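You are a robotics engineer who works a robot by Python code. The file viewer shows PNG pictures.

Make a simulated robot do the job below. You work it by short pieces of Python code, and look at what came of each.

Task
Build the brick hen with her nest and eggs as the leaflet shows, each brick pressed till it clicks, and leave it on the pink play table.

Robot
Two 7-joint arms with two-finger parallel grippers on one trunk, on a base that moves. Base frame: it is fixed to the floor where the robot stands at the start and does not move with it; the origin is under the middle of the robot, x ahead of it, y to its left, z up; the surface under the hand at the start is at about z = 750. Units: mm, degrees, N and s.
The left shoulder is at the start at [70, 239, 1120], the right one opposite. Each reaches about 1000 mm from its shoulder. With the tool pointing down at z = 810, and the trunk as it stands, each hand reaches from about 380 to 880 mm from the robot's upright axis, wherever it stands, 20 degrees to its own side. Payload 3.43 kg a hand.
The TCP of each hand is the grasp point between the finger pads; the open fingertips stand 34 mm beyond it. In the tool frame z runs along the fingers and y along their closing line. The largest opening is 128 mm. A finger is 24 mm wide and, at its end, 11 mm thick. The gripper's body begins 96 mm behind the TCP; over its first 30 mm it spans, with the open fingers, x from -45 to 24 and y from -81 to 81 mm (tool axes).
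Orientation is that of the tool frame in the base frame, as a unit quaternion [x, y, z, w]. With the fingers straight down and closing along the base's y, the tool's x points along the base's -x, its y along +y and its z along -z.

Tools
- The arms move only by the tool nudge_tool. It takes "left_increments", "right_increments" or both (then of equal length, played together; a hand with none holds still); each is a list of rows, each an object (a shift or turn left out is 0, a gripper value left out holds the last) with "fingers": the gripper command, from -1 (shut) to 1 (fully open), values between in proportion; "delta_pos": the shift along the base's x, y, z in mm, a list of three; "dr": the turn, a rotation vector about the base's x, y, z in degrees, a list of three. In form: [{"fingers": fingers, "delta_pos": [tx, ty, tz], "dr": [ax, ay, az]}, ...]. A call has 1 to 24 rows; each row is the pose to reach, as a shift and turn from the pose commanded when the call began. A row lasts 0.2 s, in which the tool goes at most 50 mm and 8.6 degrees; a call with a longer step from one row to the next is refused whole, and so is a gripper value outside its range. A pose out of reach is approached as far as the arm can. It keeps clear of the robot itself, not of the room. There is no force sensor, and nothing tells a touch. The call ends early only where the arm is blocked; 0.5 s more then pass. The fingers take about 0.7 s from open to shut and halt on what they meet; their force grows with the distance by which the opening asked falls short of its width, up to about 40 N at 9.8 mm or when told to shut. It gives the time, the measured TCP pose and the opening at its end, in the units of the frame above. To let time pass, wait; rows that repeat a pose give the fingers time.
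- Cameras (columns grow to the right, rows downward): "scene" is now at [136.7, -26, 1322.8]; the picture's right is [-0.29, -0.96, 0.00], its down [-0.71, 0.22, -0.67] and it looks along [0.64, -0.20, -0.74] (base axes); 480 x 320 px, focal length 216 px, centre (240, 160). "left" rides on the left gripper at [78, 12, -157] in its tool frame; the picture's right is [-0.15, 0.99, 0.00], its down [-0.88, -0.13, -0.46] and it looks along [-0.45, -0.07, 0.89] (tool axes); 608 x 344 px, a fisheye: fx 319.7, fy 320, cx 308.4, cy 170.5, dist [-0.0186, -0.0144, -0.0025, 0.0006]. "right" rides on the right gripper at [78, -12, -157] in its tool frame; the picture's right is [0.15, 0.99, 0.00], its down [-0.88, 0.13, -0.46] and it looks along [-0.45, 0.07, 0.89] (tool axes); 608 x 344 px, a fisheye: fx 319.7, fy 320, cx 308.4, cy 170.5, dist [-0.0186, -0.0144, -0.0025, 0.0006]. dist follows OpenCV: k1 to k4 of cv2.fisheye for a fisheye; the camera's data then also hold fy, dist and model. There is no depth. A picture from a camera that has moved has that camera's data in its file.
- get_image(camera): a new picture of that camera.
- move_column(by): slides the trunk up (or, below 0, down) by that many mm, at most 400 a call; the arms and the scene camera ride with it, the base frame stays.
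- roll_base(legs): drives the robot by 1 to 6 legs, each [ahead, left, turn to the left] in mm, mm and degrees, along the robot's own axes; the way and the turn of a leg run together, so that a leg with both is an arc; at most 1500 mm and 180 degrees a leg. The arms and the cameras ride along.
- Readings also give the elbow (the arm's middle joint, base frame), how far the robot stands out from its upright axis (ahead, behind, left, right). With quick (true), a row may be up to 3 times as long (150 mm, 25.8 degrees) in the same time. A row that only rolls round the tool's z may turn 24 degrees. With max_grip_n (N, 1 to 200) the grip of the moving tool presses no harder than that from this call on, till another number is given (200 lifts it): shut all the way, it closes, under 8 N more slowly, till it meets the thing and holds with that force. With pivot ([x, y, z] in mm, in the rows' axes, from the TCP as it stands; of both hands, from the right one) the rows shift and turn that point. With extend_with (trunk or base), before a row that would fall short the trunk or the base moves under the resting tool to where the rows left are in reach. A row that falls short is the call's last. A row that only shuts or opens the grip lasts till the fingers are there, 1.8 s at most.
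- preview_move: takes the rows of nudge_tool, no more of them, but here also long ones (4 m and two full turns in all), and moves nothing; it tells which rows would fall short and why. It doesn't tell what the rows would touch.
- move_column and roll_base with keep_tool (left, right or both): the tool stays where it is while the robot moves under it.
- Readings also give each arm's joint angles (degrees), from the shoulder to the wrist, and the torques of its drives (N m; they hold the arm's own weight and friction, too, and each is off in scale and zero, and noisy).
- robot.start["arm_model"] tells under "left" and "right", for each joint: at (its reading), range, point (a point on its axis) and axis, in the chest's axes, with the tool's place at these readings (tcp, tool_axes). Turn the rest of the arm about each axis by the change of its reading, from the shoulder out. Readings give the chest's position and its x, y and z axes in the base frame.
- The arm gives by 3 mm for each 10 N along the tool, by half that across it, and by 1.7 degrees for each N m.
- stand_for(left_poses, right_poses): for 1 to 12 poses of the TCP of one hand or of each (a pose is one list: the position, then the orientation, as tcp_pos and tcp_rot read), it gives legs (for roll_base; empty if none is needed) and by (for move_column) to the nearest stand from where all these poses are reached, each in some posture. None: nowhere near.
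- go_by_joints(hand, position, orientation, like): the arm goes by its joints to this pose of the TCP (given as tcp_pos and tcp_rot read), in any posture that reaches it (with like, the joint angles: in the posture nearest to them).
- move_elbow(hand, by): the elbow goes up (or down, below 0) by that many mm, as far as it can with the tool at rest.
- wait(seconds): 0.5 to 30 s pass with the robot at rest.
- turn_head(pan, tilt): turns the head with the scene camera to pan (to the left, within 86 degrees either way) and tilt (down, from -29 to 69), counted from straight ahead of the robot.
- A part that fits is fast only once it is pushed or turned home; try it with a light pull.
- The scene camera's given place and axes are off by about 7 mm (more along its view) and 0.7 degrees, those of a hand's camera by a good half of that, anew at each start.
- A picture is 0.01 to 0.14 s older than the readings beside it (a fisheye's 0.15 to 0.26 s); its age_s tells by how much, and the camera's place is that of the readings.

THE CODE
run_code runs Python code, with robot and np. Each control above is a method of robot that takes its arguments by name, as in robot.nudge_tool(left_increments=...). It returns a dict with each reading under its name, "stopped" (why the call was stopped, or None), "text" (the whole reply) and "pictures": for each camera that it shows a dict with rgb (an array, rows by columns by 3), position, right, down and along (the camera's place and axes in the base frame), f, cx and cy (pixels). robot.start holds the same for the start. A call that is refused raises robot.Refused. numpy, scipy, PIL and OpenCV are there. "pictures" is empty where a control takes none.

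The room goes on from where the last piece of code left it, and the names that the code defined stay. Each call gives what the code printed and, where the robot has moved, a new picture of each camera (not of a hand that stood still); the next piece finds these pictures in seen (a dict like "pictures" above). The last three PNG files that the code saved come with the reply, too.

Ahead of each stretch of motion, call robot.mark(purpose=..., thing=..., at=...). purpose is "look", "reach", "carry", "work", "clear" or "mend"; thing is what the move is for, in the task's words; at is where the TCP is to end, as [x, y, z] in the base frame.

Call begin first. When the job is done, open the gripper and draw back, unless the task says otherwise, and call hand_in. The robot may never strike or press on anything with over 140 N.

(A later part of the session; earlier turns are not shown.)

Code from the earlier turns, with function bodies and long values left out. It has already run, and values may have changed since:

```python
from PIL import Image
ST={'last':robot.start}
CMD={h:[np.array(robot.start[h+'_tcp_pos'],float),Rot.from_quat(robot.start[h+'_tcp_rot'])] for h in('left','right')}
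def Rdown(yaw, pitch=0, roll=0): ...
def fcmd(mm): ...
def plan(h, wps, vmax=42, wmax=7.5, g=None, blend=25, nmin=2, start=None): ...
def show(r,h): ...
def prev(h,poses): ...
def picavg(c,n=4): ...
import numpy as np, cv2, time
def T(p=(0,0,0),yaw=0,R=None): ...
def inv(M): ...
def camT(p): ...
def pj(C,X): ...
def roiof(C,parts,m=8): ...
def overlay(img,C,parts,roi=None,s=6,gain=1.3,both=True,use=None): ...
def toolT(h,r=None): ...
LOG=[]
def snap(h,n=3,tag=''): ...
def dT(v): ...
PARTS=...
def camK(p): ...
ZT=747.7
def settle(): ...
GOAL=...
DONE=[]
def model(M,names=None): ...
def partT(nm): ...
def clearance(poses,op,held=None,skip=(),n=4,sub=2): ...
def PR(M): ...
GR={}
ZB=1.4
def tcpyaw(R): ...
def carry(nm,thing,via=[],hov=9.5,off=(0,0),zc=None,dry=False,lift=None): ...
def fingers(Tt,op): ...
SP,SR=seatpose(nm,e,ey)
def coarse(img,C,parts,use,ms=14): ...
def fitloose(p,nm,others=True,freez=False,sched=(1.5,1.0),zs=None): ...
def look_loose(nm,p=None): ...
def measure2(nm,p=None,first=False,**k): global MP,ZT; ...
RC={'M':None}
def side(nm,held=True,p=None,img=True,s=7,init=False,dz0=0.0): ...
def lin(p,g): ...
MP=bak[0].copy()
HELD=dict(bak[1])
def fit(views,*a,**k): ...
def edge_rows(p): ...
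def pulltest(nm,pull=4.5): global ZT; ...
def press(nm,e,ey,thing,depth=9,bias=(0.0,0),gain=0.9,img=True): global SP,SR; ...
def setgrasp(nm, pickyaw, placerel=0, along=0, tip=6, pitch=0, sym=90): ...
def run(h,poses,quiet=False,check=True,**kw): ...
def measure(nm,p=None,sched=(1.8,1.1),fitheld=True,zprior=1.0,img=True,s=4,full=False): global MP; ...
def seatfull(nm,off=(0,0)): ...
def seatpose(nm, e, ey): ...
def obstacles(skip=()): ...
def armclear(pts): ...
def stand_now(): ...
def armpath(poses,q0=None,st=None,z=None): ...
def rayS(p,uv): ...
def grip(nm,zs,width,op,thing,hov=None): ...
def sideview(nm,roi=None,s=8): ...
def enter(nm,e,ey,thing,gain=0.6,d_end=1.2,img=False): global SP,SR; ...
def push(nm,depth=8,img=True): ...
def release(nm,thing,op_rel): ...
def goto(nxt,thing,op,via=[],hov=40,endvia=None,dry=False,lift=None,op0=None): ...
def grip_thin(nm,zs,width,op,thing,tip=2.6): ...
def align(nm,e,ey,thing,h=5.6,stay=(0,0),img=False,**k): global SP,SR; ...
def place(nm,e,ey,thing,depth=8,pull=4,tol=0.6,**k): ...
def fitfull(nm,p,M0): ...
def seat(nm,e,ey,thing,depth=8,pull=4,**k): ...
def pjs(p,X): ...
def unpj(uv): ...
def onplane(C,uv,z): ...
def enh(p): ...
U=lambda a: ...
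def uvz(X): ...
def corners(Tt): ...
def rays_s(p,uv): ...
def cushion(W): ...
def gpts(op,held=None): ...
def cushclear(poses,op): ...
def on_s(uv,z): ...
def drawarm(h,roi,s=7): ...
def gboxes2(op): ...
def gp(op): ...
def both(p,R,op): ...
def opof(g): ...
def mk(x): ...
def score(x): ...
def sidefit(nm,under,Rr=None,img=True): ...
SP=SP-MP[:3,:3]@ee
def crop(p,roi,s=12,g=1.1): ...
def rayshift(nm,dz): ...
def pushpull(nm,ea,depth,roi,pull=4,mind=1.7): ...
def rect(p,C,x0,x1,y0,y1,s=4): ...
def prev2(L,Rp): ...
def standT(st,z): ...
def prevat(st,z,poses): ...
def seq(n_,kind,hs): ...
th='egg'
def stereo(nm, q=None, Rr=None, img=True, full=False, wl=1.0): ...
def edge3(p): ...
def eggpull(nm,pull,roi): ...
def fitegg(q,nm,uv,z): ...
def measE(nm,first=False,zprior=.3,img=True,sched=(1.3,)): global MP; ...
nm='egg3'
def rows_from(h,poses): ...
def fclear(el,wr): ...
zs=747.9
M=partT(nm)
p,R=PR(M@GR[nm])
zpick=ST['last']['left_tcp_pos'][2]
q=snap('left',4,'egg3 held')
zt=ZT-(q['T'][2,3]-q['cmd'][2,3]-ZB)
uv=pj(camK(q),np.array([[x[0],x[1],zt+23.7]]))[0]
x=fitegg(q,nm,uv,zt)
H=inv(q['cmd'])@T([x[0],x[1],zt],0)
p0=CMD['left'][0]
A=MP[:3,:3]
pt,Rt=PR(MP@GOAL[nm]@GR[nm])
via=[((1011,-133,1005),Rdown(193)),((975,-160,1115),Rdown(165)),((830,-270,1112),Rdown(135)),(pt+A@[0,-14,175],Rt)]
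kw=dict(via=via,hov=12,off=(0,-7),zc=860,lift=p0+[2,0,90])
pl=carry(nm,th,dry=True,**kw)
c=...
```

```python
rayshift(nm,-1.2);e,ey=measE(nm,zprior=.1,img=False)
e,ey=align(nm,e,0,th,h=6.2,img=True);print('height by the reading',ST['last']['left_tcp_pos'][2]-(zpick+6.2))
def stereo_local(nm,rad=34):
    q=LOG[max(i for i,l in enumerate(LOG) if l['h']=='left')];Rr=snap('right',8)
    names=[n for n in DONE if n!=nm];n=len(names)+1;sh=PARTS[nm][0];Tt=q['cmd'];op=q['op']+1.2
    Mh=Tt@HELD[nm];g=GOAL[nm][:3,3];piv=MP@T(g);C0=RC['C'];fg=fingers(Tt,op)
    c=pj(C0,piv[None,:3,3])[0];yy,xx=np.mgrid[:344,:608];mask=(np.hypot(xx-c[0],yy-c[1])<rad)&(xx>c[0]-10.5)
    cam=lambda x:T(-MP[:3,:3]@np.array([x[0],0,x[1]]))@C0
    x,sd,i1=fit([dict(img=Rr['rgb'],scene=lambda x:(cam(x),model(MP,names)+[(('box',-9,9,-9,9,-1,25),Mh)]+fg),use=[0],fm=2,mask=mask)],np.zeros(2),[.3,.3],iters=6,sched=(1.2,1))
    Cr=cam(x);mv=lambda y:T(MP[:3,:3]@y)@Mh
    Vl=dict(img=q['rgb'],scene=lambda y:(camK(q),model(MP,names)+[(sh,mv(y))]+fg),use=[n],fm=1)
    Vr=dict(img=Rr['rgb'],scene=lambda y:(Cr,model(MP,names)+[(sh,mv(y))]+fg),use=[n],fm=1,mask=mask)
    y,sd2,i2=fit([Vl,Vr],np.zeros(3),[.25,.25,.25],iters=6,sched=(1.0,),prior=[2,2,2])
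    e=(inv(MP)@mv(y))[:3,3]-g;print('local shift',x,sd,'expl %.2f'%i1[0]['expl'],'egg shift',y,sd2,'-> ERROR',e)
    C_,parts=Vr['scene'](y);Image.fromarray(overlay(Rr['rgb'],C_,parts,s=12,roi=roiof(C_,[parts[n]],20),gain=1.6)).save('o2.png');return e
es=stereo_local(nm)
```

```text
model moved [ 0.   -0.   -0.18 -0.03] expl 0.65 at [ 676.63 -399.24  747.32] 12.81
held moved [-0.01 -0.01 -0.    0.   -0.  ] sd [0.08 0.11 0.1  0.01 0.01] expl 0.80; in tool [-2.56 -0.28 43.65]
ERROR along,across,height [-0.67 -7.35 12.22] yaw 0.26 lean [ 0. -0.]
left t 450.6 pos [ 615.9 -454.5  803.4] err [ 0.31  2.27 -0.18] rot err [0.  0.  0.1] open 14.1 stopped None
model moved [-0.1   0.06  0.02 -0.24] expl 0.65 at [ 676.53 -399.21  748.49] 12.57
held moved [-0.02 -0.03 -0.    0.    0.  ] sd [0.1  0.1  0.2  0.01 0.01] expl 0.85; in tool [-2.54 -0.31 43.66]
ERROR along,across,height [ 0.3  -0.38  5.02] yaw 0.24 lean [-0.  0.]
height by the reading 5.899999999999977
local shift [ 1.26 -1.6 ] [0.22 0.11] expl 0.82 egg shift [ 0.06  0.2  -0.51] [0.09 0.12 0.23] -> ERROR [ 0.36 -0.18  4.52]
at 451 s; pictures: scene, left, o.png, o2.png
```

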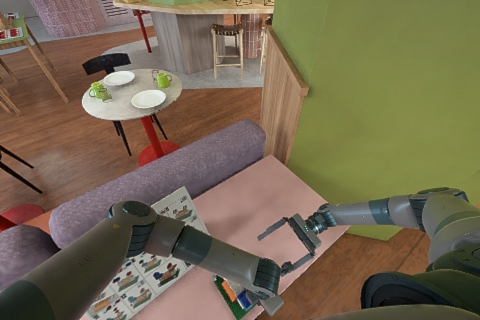

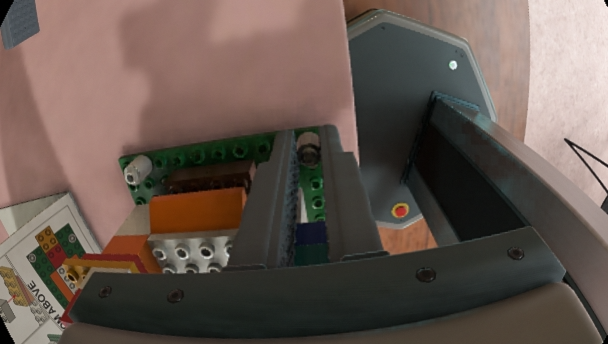

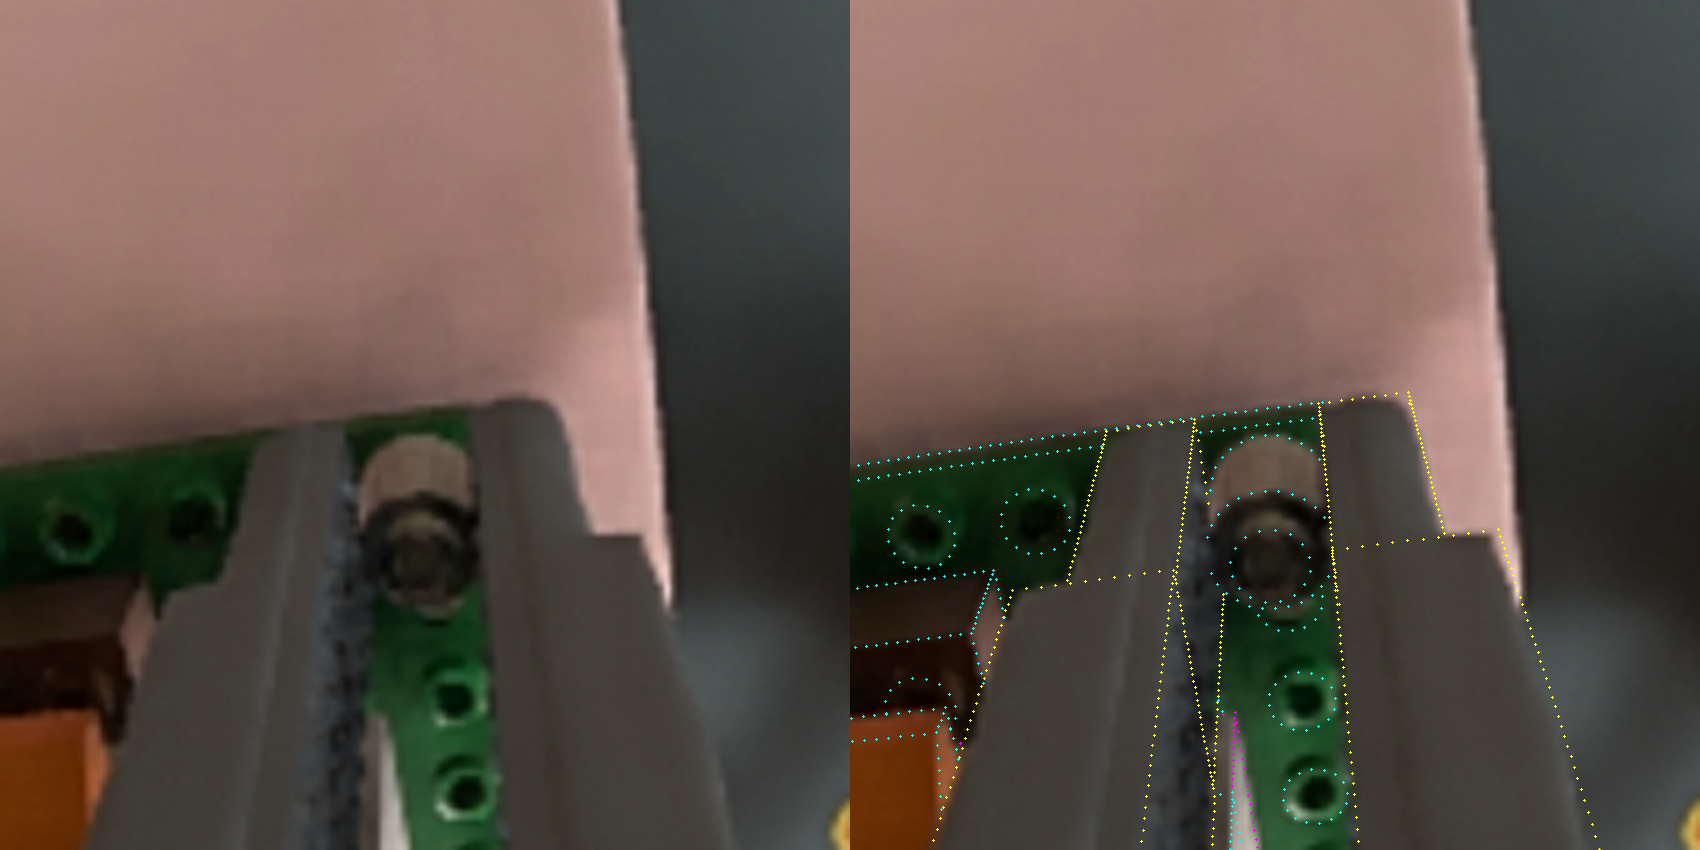

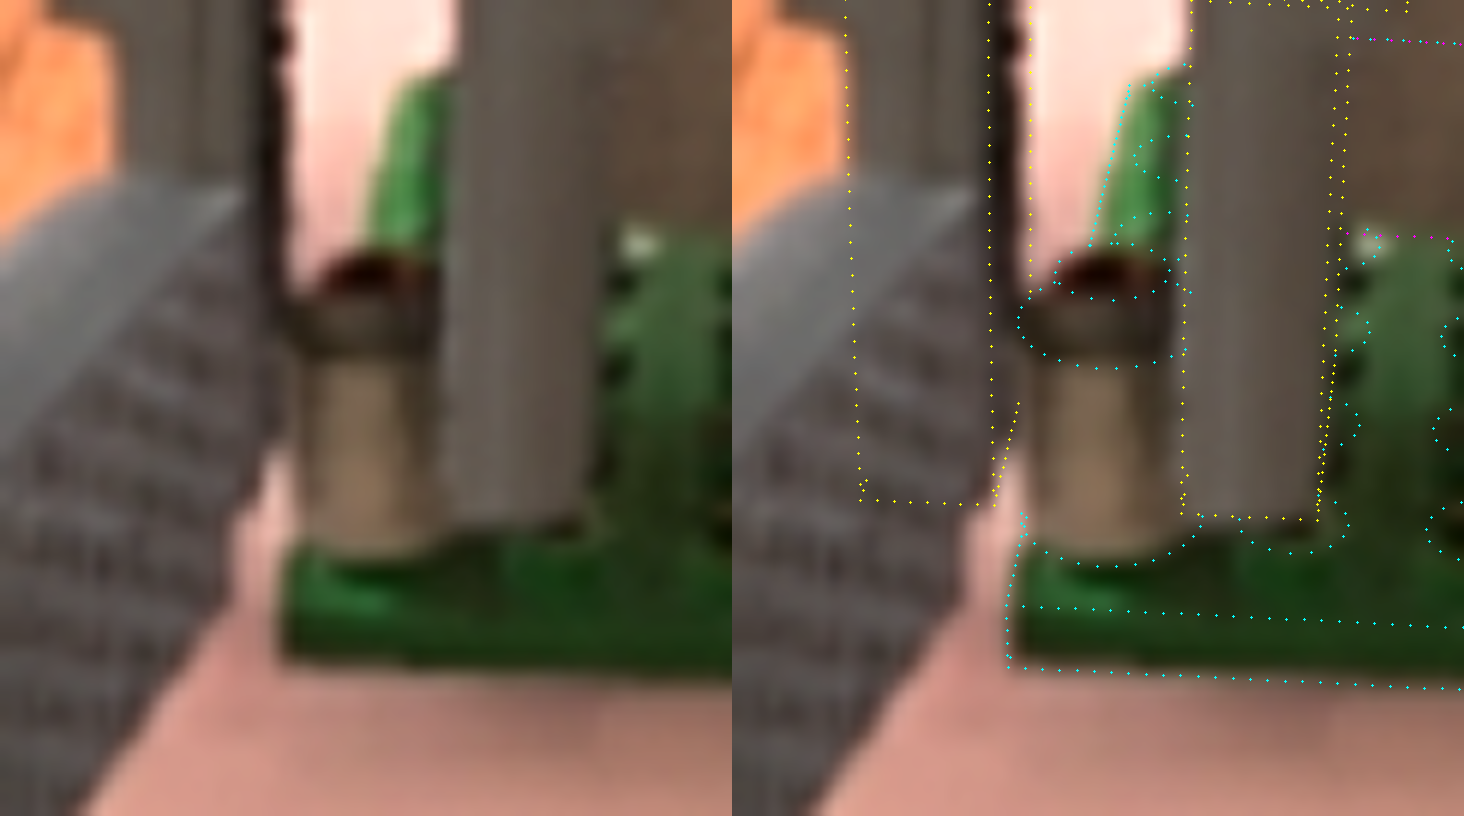

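```python
ea,eya=enter(nm,np.array([0.33,-0.28,4.9]),0,th,gain=0.6,d_end=1.0,img=False);print('height by the reading',ST['last']['left_tcp_pos'][2]-(zpick+6.2))
es=stereo_local(nm)
```

```text
left t 452.1 pos [ 615.2 -455.9  801.5] err [-0.15  0.75  1.95] rot err [-0.02  0.16 -0.14] open 14.1 stopped None
model moved [-0.19  1.33 -0.56  0.23] expl 0.63 at [ 676.05 -397.95  745.79] 12.8
held moved [ 0.02  0.05 -0.    0.    0.  ] sd [0.08 0.1  0.1  0.01 0.01] expl 0.87; in tool [-2.56 -0.26 43.66]
ERROR along,across,height [ 0.08 -1.24  3.7 ] yaw -0.23 lean [0. 0.]
height by the reading 4.0
local shift [1.3  0.27] [0.27 0.1 ] expl 0.85 egg shift [ 0.02  0.01 -0.  ] [0.1  0.15 0.29] -> ERROR [ 0.1  -1.23  3.7 ]
at 452 s; pictures: scene, o2.png
```

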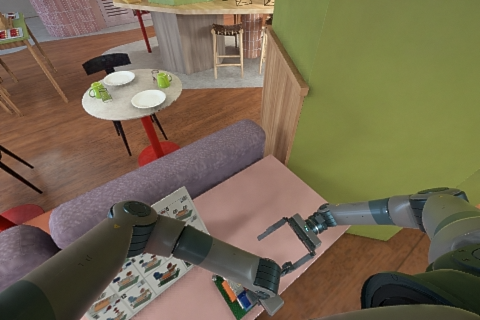

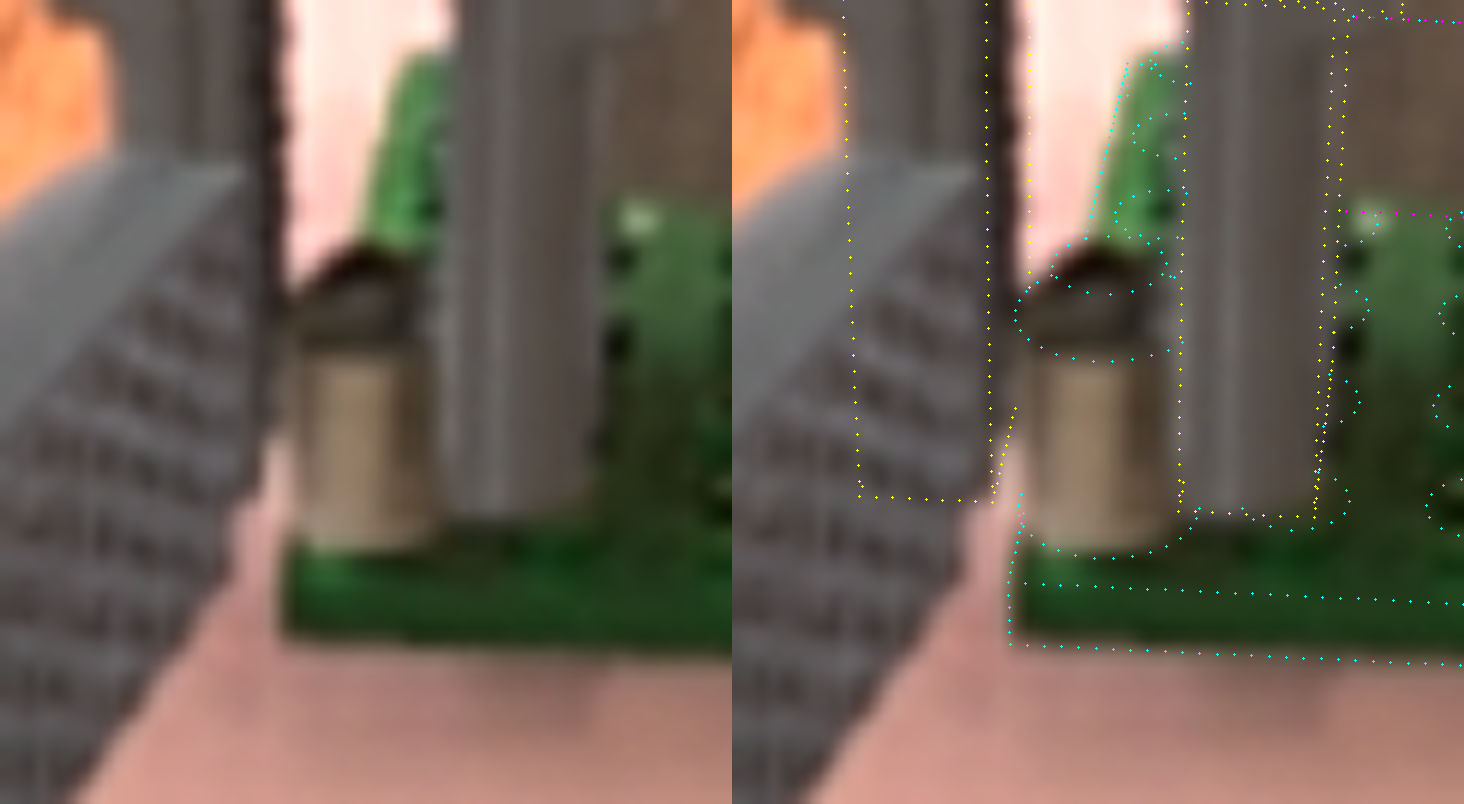

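```python
SP=SP-MP[:3,:3]@np.array([0.05,-1.15,0])
robot.mark(purpose='work',thing=th,at=[float(v) for v in SP])
run('left',[(SP+[0,0,d],SR,None) for d in(3.8,3.8,2.2,0.4)],quiet=True);settle();show(ST['last'],'left')
ea,eya=measure2(nm,zprior=.1,sched=(1.5,),img=False);print('height by the reading',ST['last']['left_tcp_pos'][2]-(zpick+6.2))
es=stereo_local(nm)
```

```text
left t 453.7 pos [ 615.4 -455.3  801.5] err [0.35 0.24 2.55] rot err [-0.   -0.   -0.14] open 14.1 stopped None
model moved [ 0.29 -0.42  0.64 -0.32] expl 0.59 at [ 676.43 -398.29  746.39] 12.48
held moved [-0.01 -0.04  0.   -0.    0.  ] sd [0.08 0.1  0.1  0.01 0.01] expl 0.85; in tool [-2.54 -0.31 43.66]
ERROR along,across,height [ 0.   -0.09  2.5 ] yaw 0.09 lean [-0.  0.]
height by the reading 4.0
local shift [0.38 0.27] [0.26 0.11] expl 0.76 egg shift [ 0.07  0.23 -0.58] [0.09 0.13 0.28] -> ERROR [0.07 0.13 1.92]
at 454 s; pictures: scene, o2.png
```

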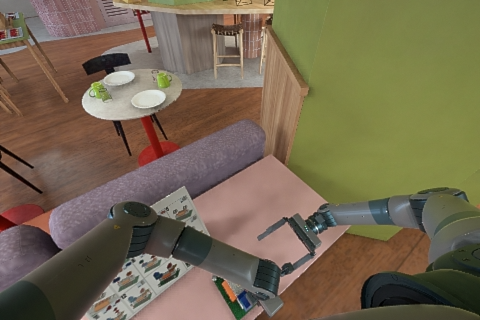

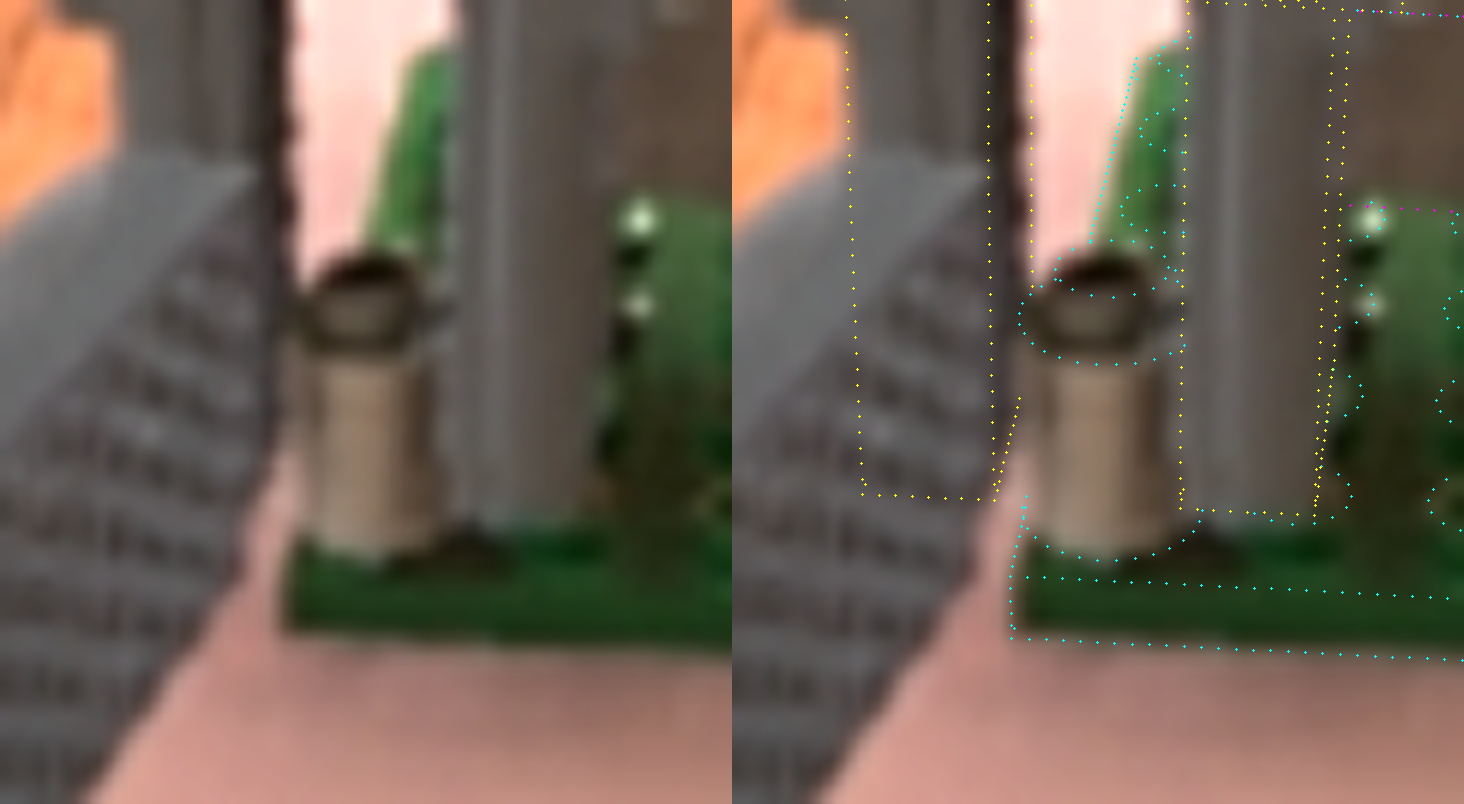

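```python
ROI=(195,110,255,165);before=snap('right',5)
e1,ey1=push(nm,5,img=False);print('drop %.2f'%(ea[2]-e1[2]))
Image.fromarray(np.concatenate([crop(before,ROI,12,1.6),crop(snap('right',5),ROI,12,1.6)],1)).save('b.png')
if ea[2]-e1[2]>1.7: e2,_=eggpull(nm,3.0,(200,110,380,170))
```

```text
left t 454.8 pos [ 613.5 -454.3  798. ] err [-1.55  1.24  4.45] rot err [ 0.16  0.02 -0.23] open 14.1 stopped None
model moved [ 0.02  0.07 -0.03  0.  ] expl 0.62 at [ 676.44 -398.22  743.82] 12.48
held moved [-0.03  0.03  0.02  0.    0.  ] sd [0.08 0.11 0.1  0.01 0.01] expl 0.79; in tool [-2.52 -0.28 43.64]
ERROR along,across,height [-0.05 -0.19 -0.3 ] yaw 0.09 lean [-0.  0.]
drop 2.80
left t 456.4 pos [ 615.7 -454.5  803.3] err [0.65 1.04 1.75] rot err [-0.02  0.16 -0.23] open 14.1 stopped None
PULL: plate edge rose by px (tail, middle, head) [3.8  2.47 1.09]
model moved [ 0.77 -0.22  0.37  0.58] expl 0.26 at [ 677.24 -398.27  746.92] 13.06

ERROR along,across,height [-1.23  0.77  4.59] yaw -0.49 lean [0. 0.]
at 456 s; pictures: scene, b.png, a.png
```

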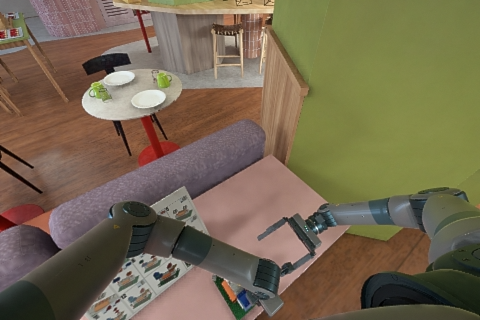

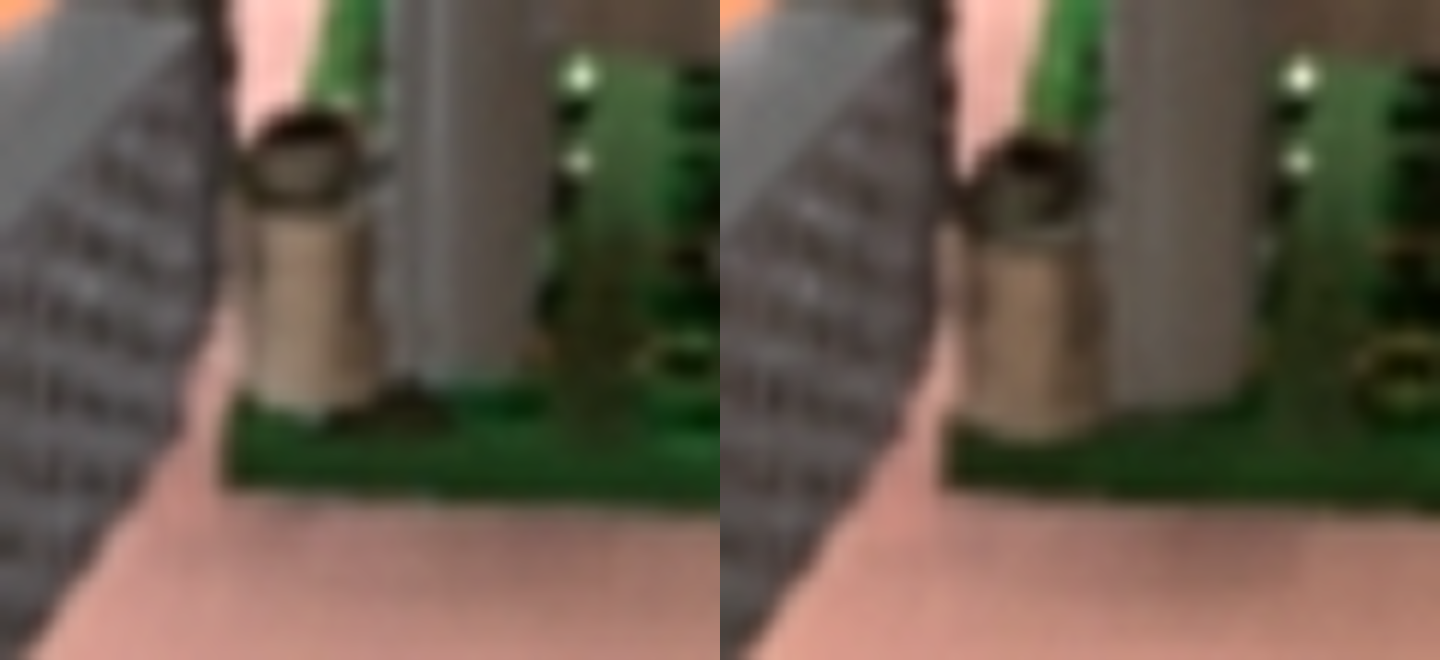

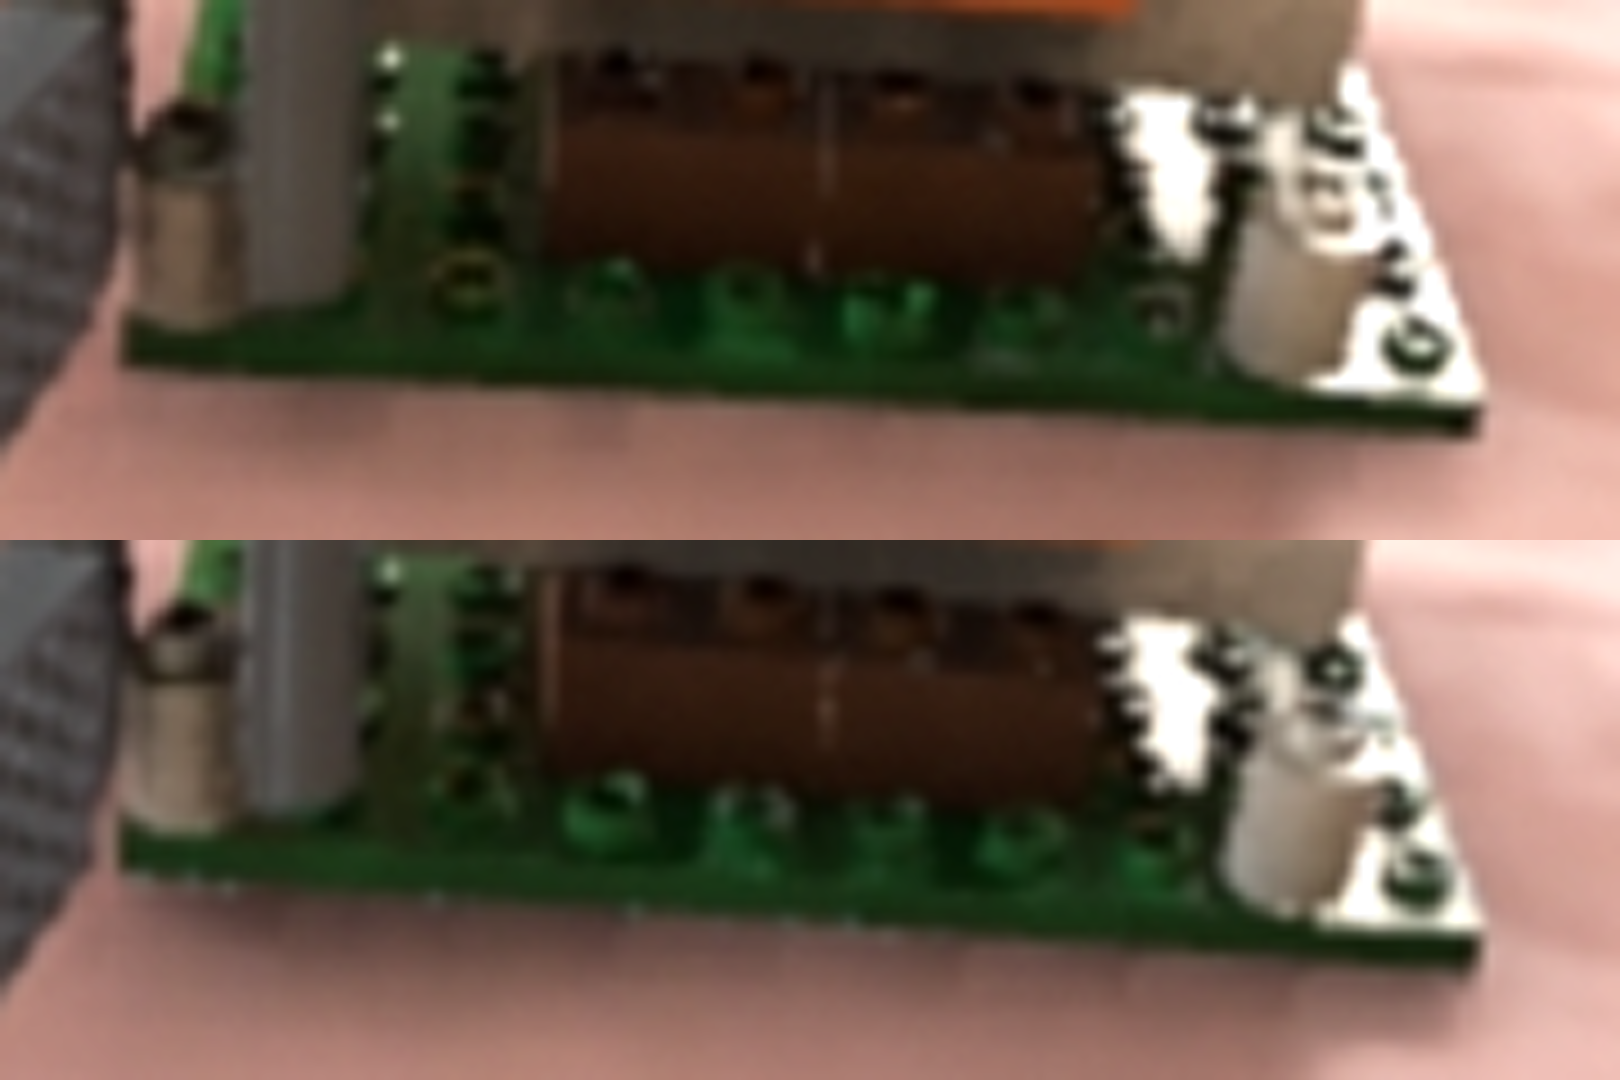

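```python
robot.mark(purpose='clear',thing=th,at=[float(v) for v in SP])
run('left',[(SP+[0,0,0.5],SR,None),(SP+[0,0,-2.5],SR,None),(SP+[0,0,-1],SR,None),(SP+[0,0,-1],SR,fcmd(28))],quiet=True);DONE.append('egg3');MP[2,3]=ZT;show(ST['last'],'left')
p0,R0_=CMD['left'];A=MP[:3,:3]
first=[(p0+A@[0,-2,9],R0_,None),(p0+A@[0,-9,30],R0_,None)]
pe=p0+A@[60,30,235]
rest=plan('left',[(p0+A@[0,-18,80],None),(p0+A@[0,-18,175],None),(pe,None)],g=lambda k,n:fcmd(28) if k<3 else 1.0,blend=25,start=first[-1][:2])
pl=first+rest
for a,b,g in pl: print(a.round(),clearance([(a,b,g)],28 if g is None else opof(g),n=2))
robot.mark(purpose='clear',thing='brick hen',at=[float(v) for v in pe])
r=run('left',pl);settle()
```

```text
left t 457.6 pos [ 614.2 -454.6  798.6] err [-0.85  0.94  1.05] rot err [ 0.05  0.25 -0.23] open 28.2 stopped None
[ 615. -457.  807.] [('Megg3', (3.5, 0)), ('MslopeA', (11.8, 0))]
[ 617. -464.  828.] [('Megg3', (16.2, 0)), ('MslopeA', (18.0, 0))]
[ 618. -468.  850.] [('MslopeA', (19.9, 0)), ('Mbslope', (26.0, 0))]
[ 619. -473.  890.] [('Mteal', (31.6, 0)), ('Mbslope', (31.6, 0))]
[ 619. -473.  930.] [('Mbslope', (39.0, 0)), ('Mteal', (52.5, 0))]
[ 622. -469.  968.] [('Mrslope', (57.4, 0)), ('Mred22', (72.5, 0))]
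[ 638. -449.  996.] [('Mrslope', (71.0, 0)), ('Mred22', (89.8, 0))]
[ 658. -424. 1021.] [('Mrslope', (94.3, 0)), ('Mred22', (113.5, 0))]
[ 667. -413. 1033.] [('Mrslope', (105.6, 0)), ('Mbslope', (124.8, 0))]
left t 460.0 pos [ 668.3 -414.4 1032.4] err [ 1.58 -1.64 -0.15] rot err [-0.   -0.   -0.07] open 128.4 stopped None
at 461 s; pictures: scene, left
```

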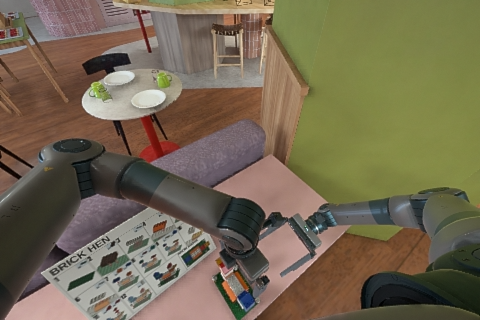

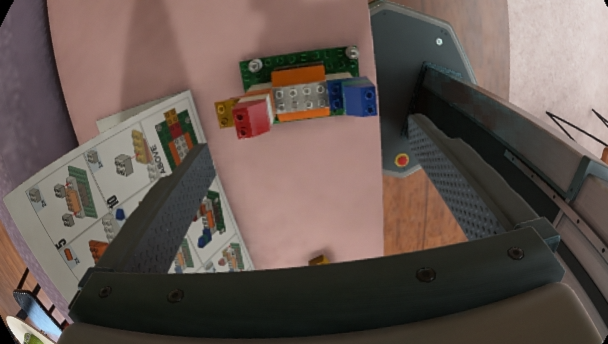

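```python
Rr=snap('right',8);Lq=snap('left',6,'final top')
C0=RC['C'];rf=[(s,C0@inv(camT(Rr))@M) for s,M in fingers(toolT('right'),128)]
piv=MP@T([0,0,60]);cam=lambda x:inv(piv@dT(x)@inv(piv))@C0
x,sd,i1=fit([dict(img=Rr['rgb'],scene=lambda x:(cam(x),model(MP)+rf),use=list(range(len(DONE)+1)),fm=2)],np.zeros(6),[.3,.3,.3,.2,.2,.2],iters=6,sched=(3,2.5,1.5,1));print(x,i1[0]['expl'])
Image.fromarray(overlay(Rr['rgb'],cam(x),model(MP),s=5,roi=[205,0,400,170],gain=1.25)).save('a.png')
V=dict(img=Lq['rgb'],scene=lambda x:(camK(Lq),model(MP@T(x[:3],x[3]))),use=list(range(len(DONE)+1)))
x,sd,i2=fit([V],np.zeros(4),[.3,.3,.6,.2],iters=5,sched=(2.5,1.5,1));print(x,i2[0]['expl'])
Image.fromarray(overlay(Lq['rgb'],*V['scene'](x),s=5,roi=[205,35,390,150],gain=1.25)).save('b.png')
print(DONE,len(DONE))
```

```text
[-1.09 -0.47 -0.38  0.21 -0.26 -0.63] 0.3951431407631004
[-2.2   1.13 -0.13 -0.7 ] 0.7023308793257357
['brownB', 'brownA', 'w28', 'slopeA', 'slopeB', 'wA', 'wB', 'wplate', 'orange', 'blue', 'red23', 'teal', 'yplate', 'bslope', 'wC', 'red22', 'rslope', 'egg1', 'egg2', 'egg3'] 20
at 461 s; pictures: a.png, b.png
```

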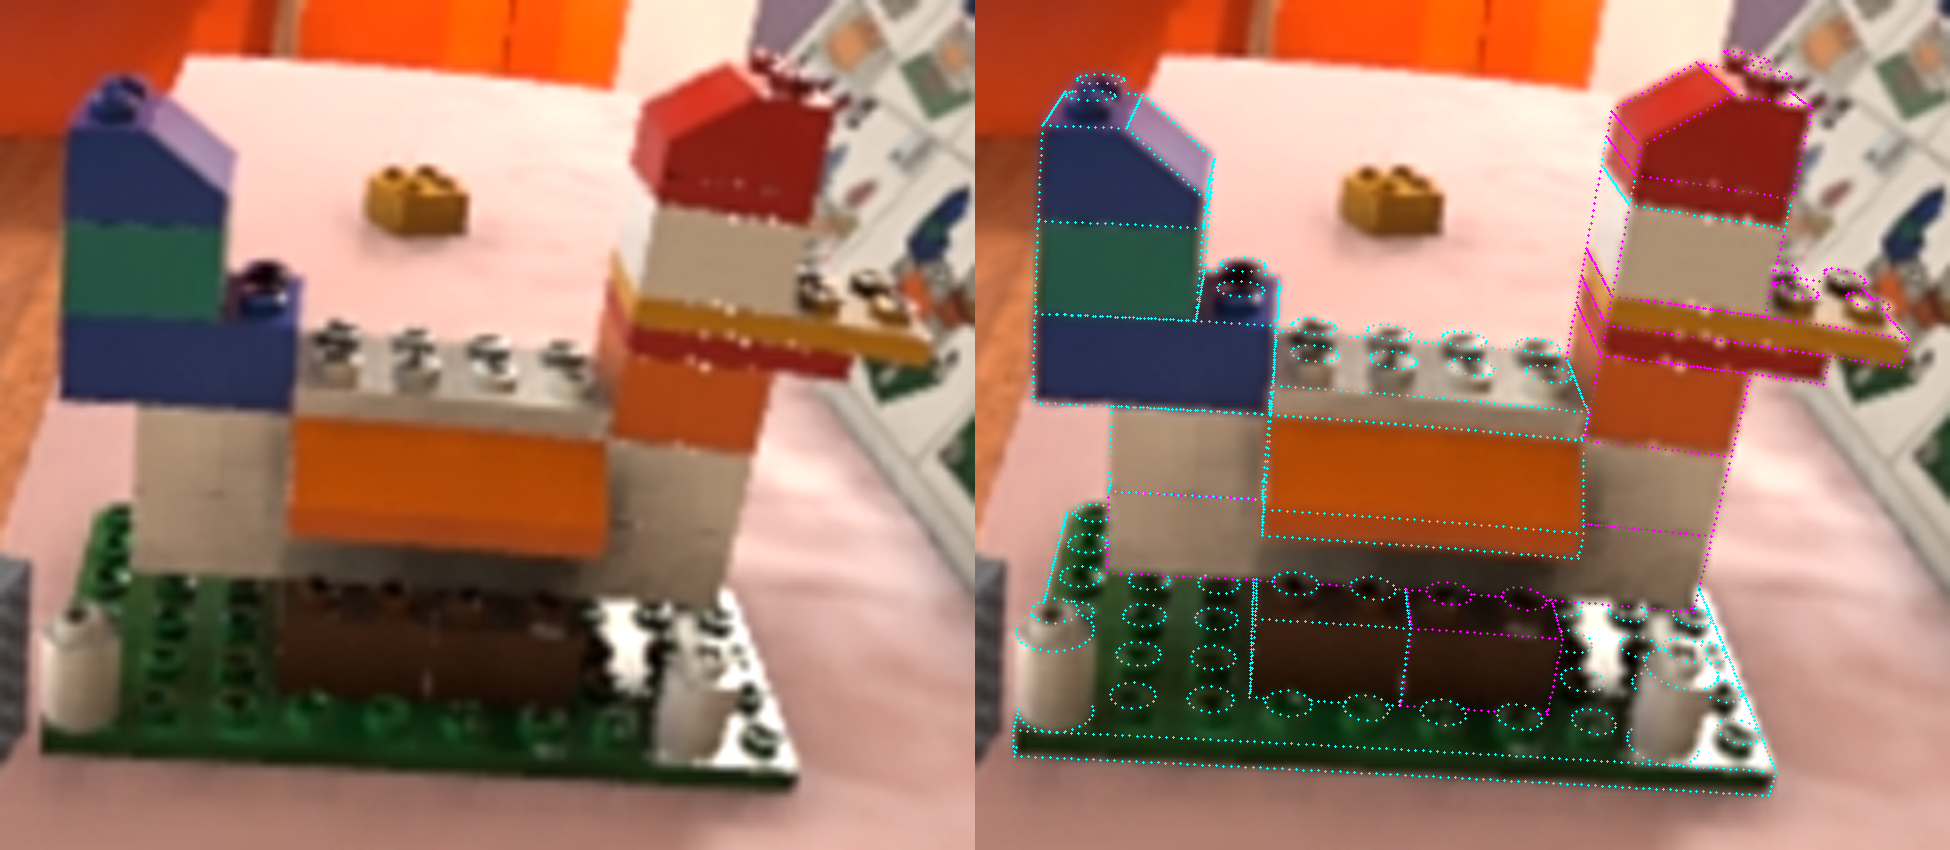

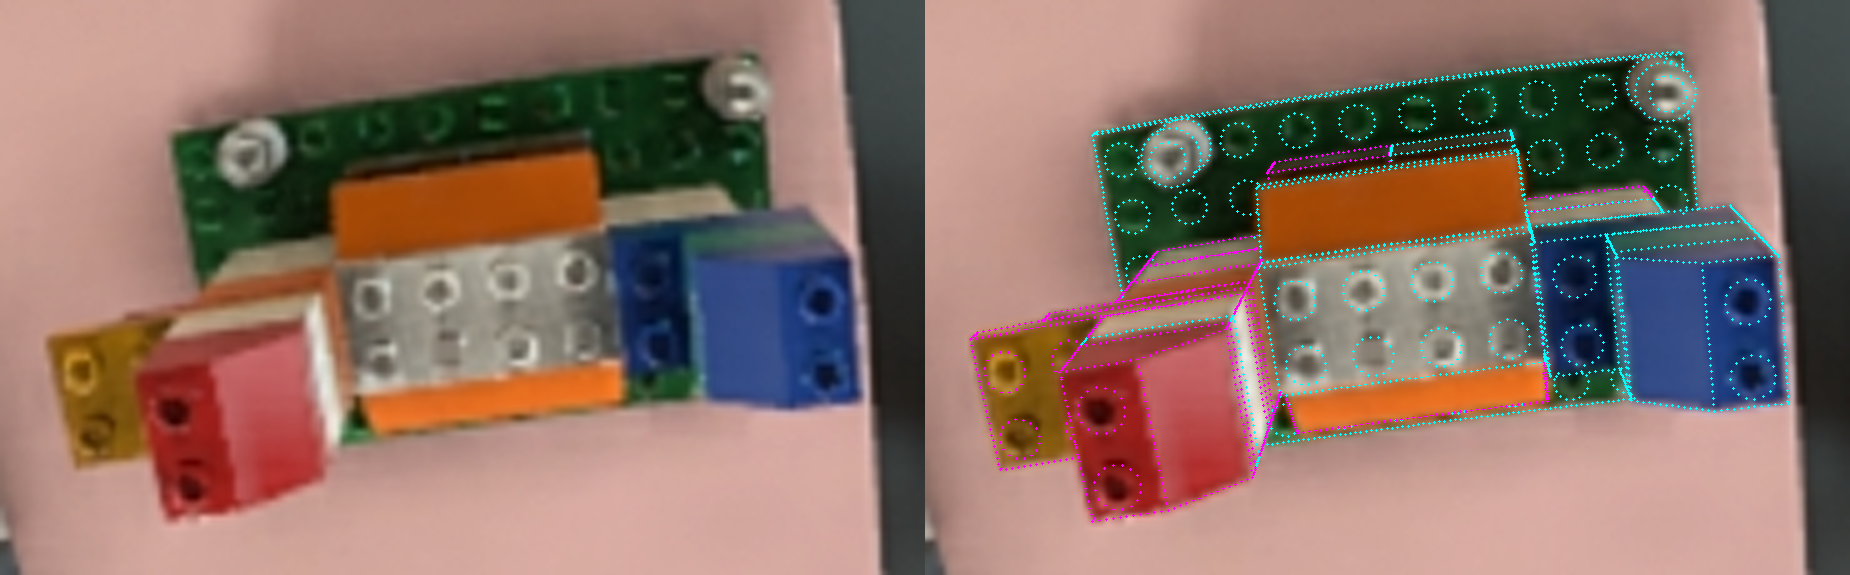

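View /workdir/runs/start0/leafA.png

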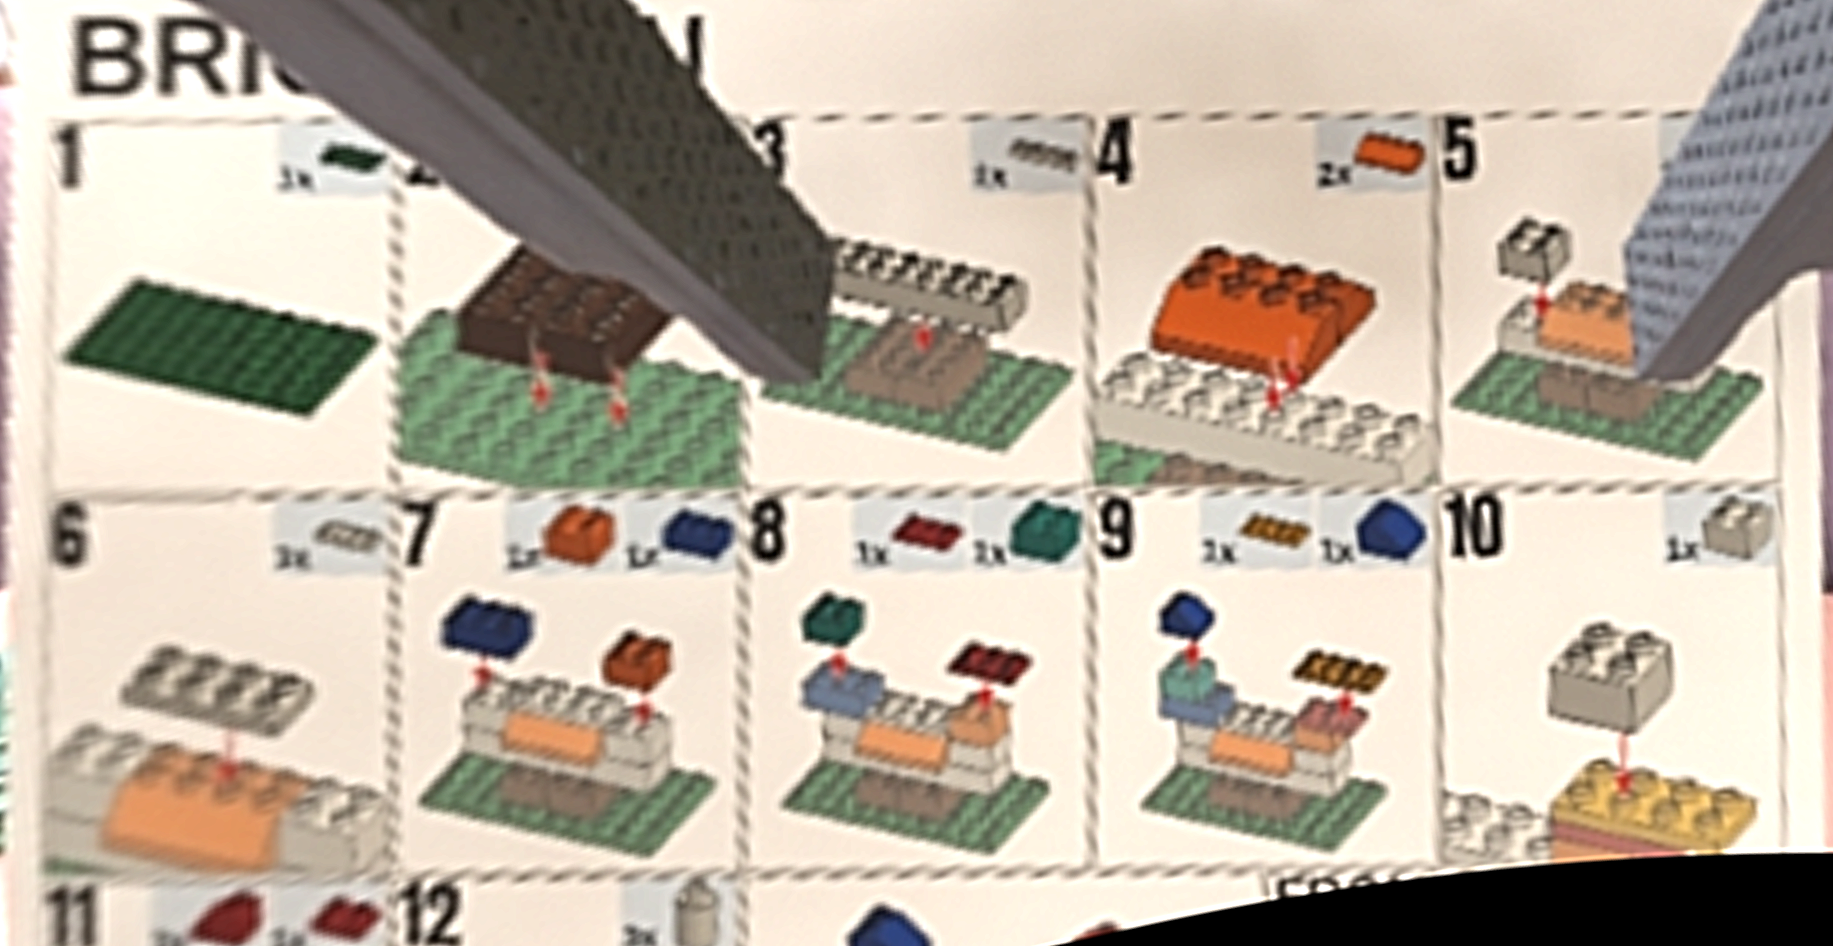

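```python
L=plan('left',[((715,-262,1003),Rdown(45))],g=1.0);n=len(L)
pR,RR=CMD['right'];dR=MP[:3,:3]@np.array([0,-60,35.]);s=np.cumsum([0.5]+[1]*(n-2)+[0.5]);s/=s[-1]
Rp=[(pR+dR*k,RR,None) for k in s]
print(clearance(L,128));t=prev2(L,Rp);print(t)
if 'short' not in t:
    robot.mark(purpose='clear',thing='brick hen',at=[715.,-262.,1003.])
    r=robot.nudge_tool(left_increments=rows_from('left',L),right_increments=rows_from('right',Rp));ST['last']=r;print(r['stopped'])
    CMD['left']=[L[-1][0],L[-1][1]];CMD['right']=[Rp[-1][0],RR];settle();show(ST['last'],'left');show(ST['last'],'right')
    Lq=snap('left',6,'final left')
    V=dict(img=Lq['rgb'],scene=lambda x:(camK(Lq),model(MP@T(x[:3],x[3]))),use=list(range(len(DONE)+1)))
    x,sd,i2=fit([V],[-1,1,0,-0.5],[.3,.3,.6,.2],iters=5,sched=(2.5,1.5,1));print(x,i2[0]['expl'])
    Image.fromarray(overlay(Lq['rgb'],*V['scene'](x),s=5,gain=1.25)).save('b.png')
    S=picavg('scene',4);Image.fromarray(cv2.resize(S['rgb'],None,fx=3,fy=3,interpolation=cv2.INTER_CUBIC)).save('a.png')
    Xs=np.array([[PARTS['spare'][1],PARTS['spare'][2],760.]]);print('spare expected at',pj(camK(Lq),Xs))
```

```text
[('Mrslope', (87.5, 7)), ('Mred22', (105.2, 7)), ('MwC', (111.3, 7)), ('Mbslope', (118.0, 2))]
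every row is in reach
None
left t 463.4 pos [ 712.6 -261.9 1002.6] err [-2.4  0.1 -0.4] rot err [ 0.3  -0.12 -0.08] open 128.4 stopped None
right t 463.4 pos [ 722.8 -632.   876.9] err [ 2.15 -1.15 -0.4 ] rot err [ 0.   -0.1   0.13] open 127.7 stopped None
[ 1.89 -1.94  0.07 -0.41] 0.8509019983642492
spare expected at [[455.7  113.24]]
at 463 s; pictures: scene, right, left, b.png, a.png
```

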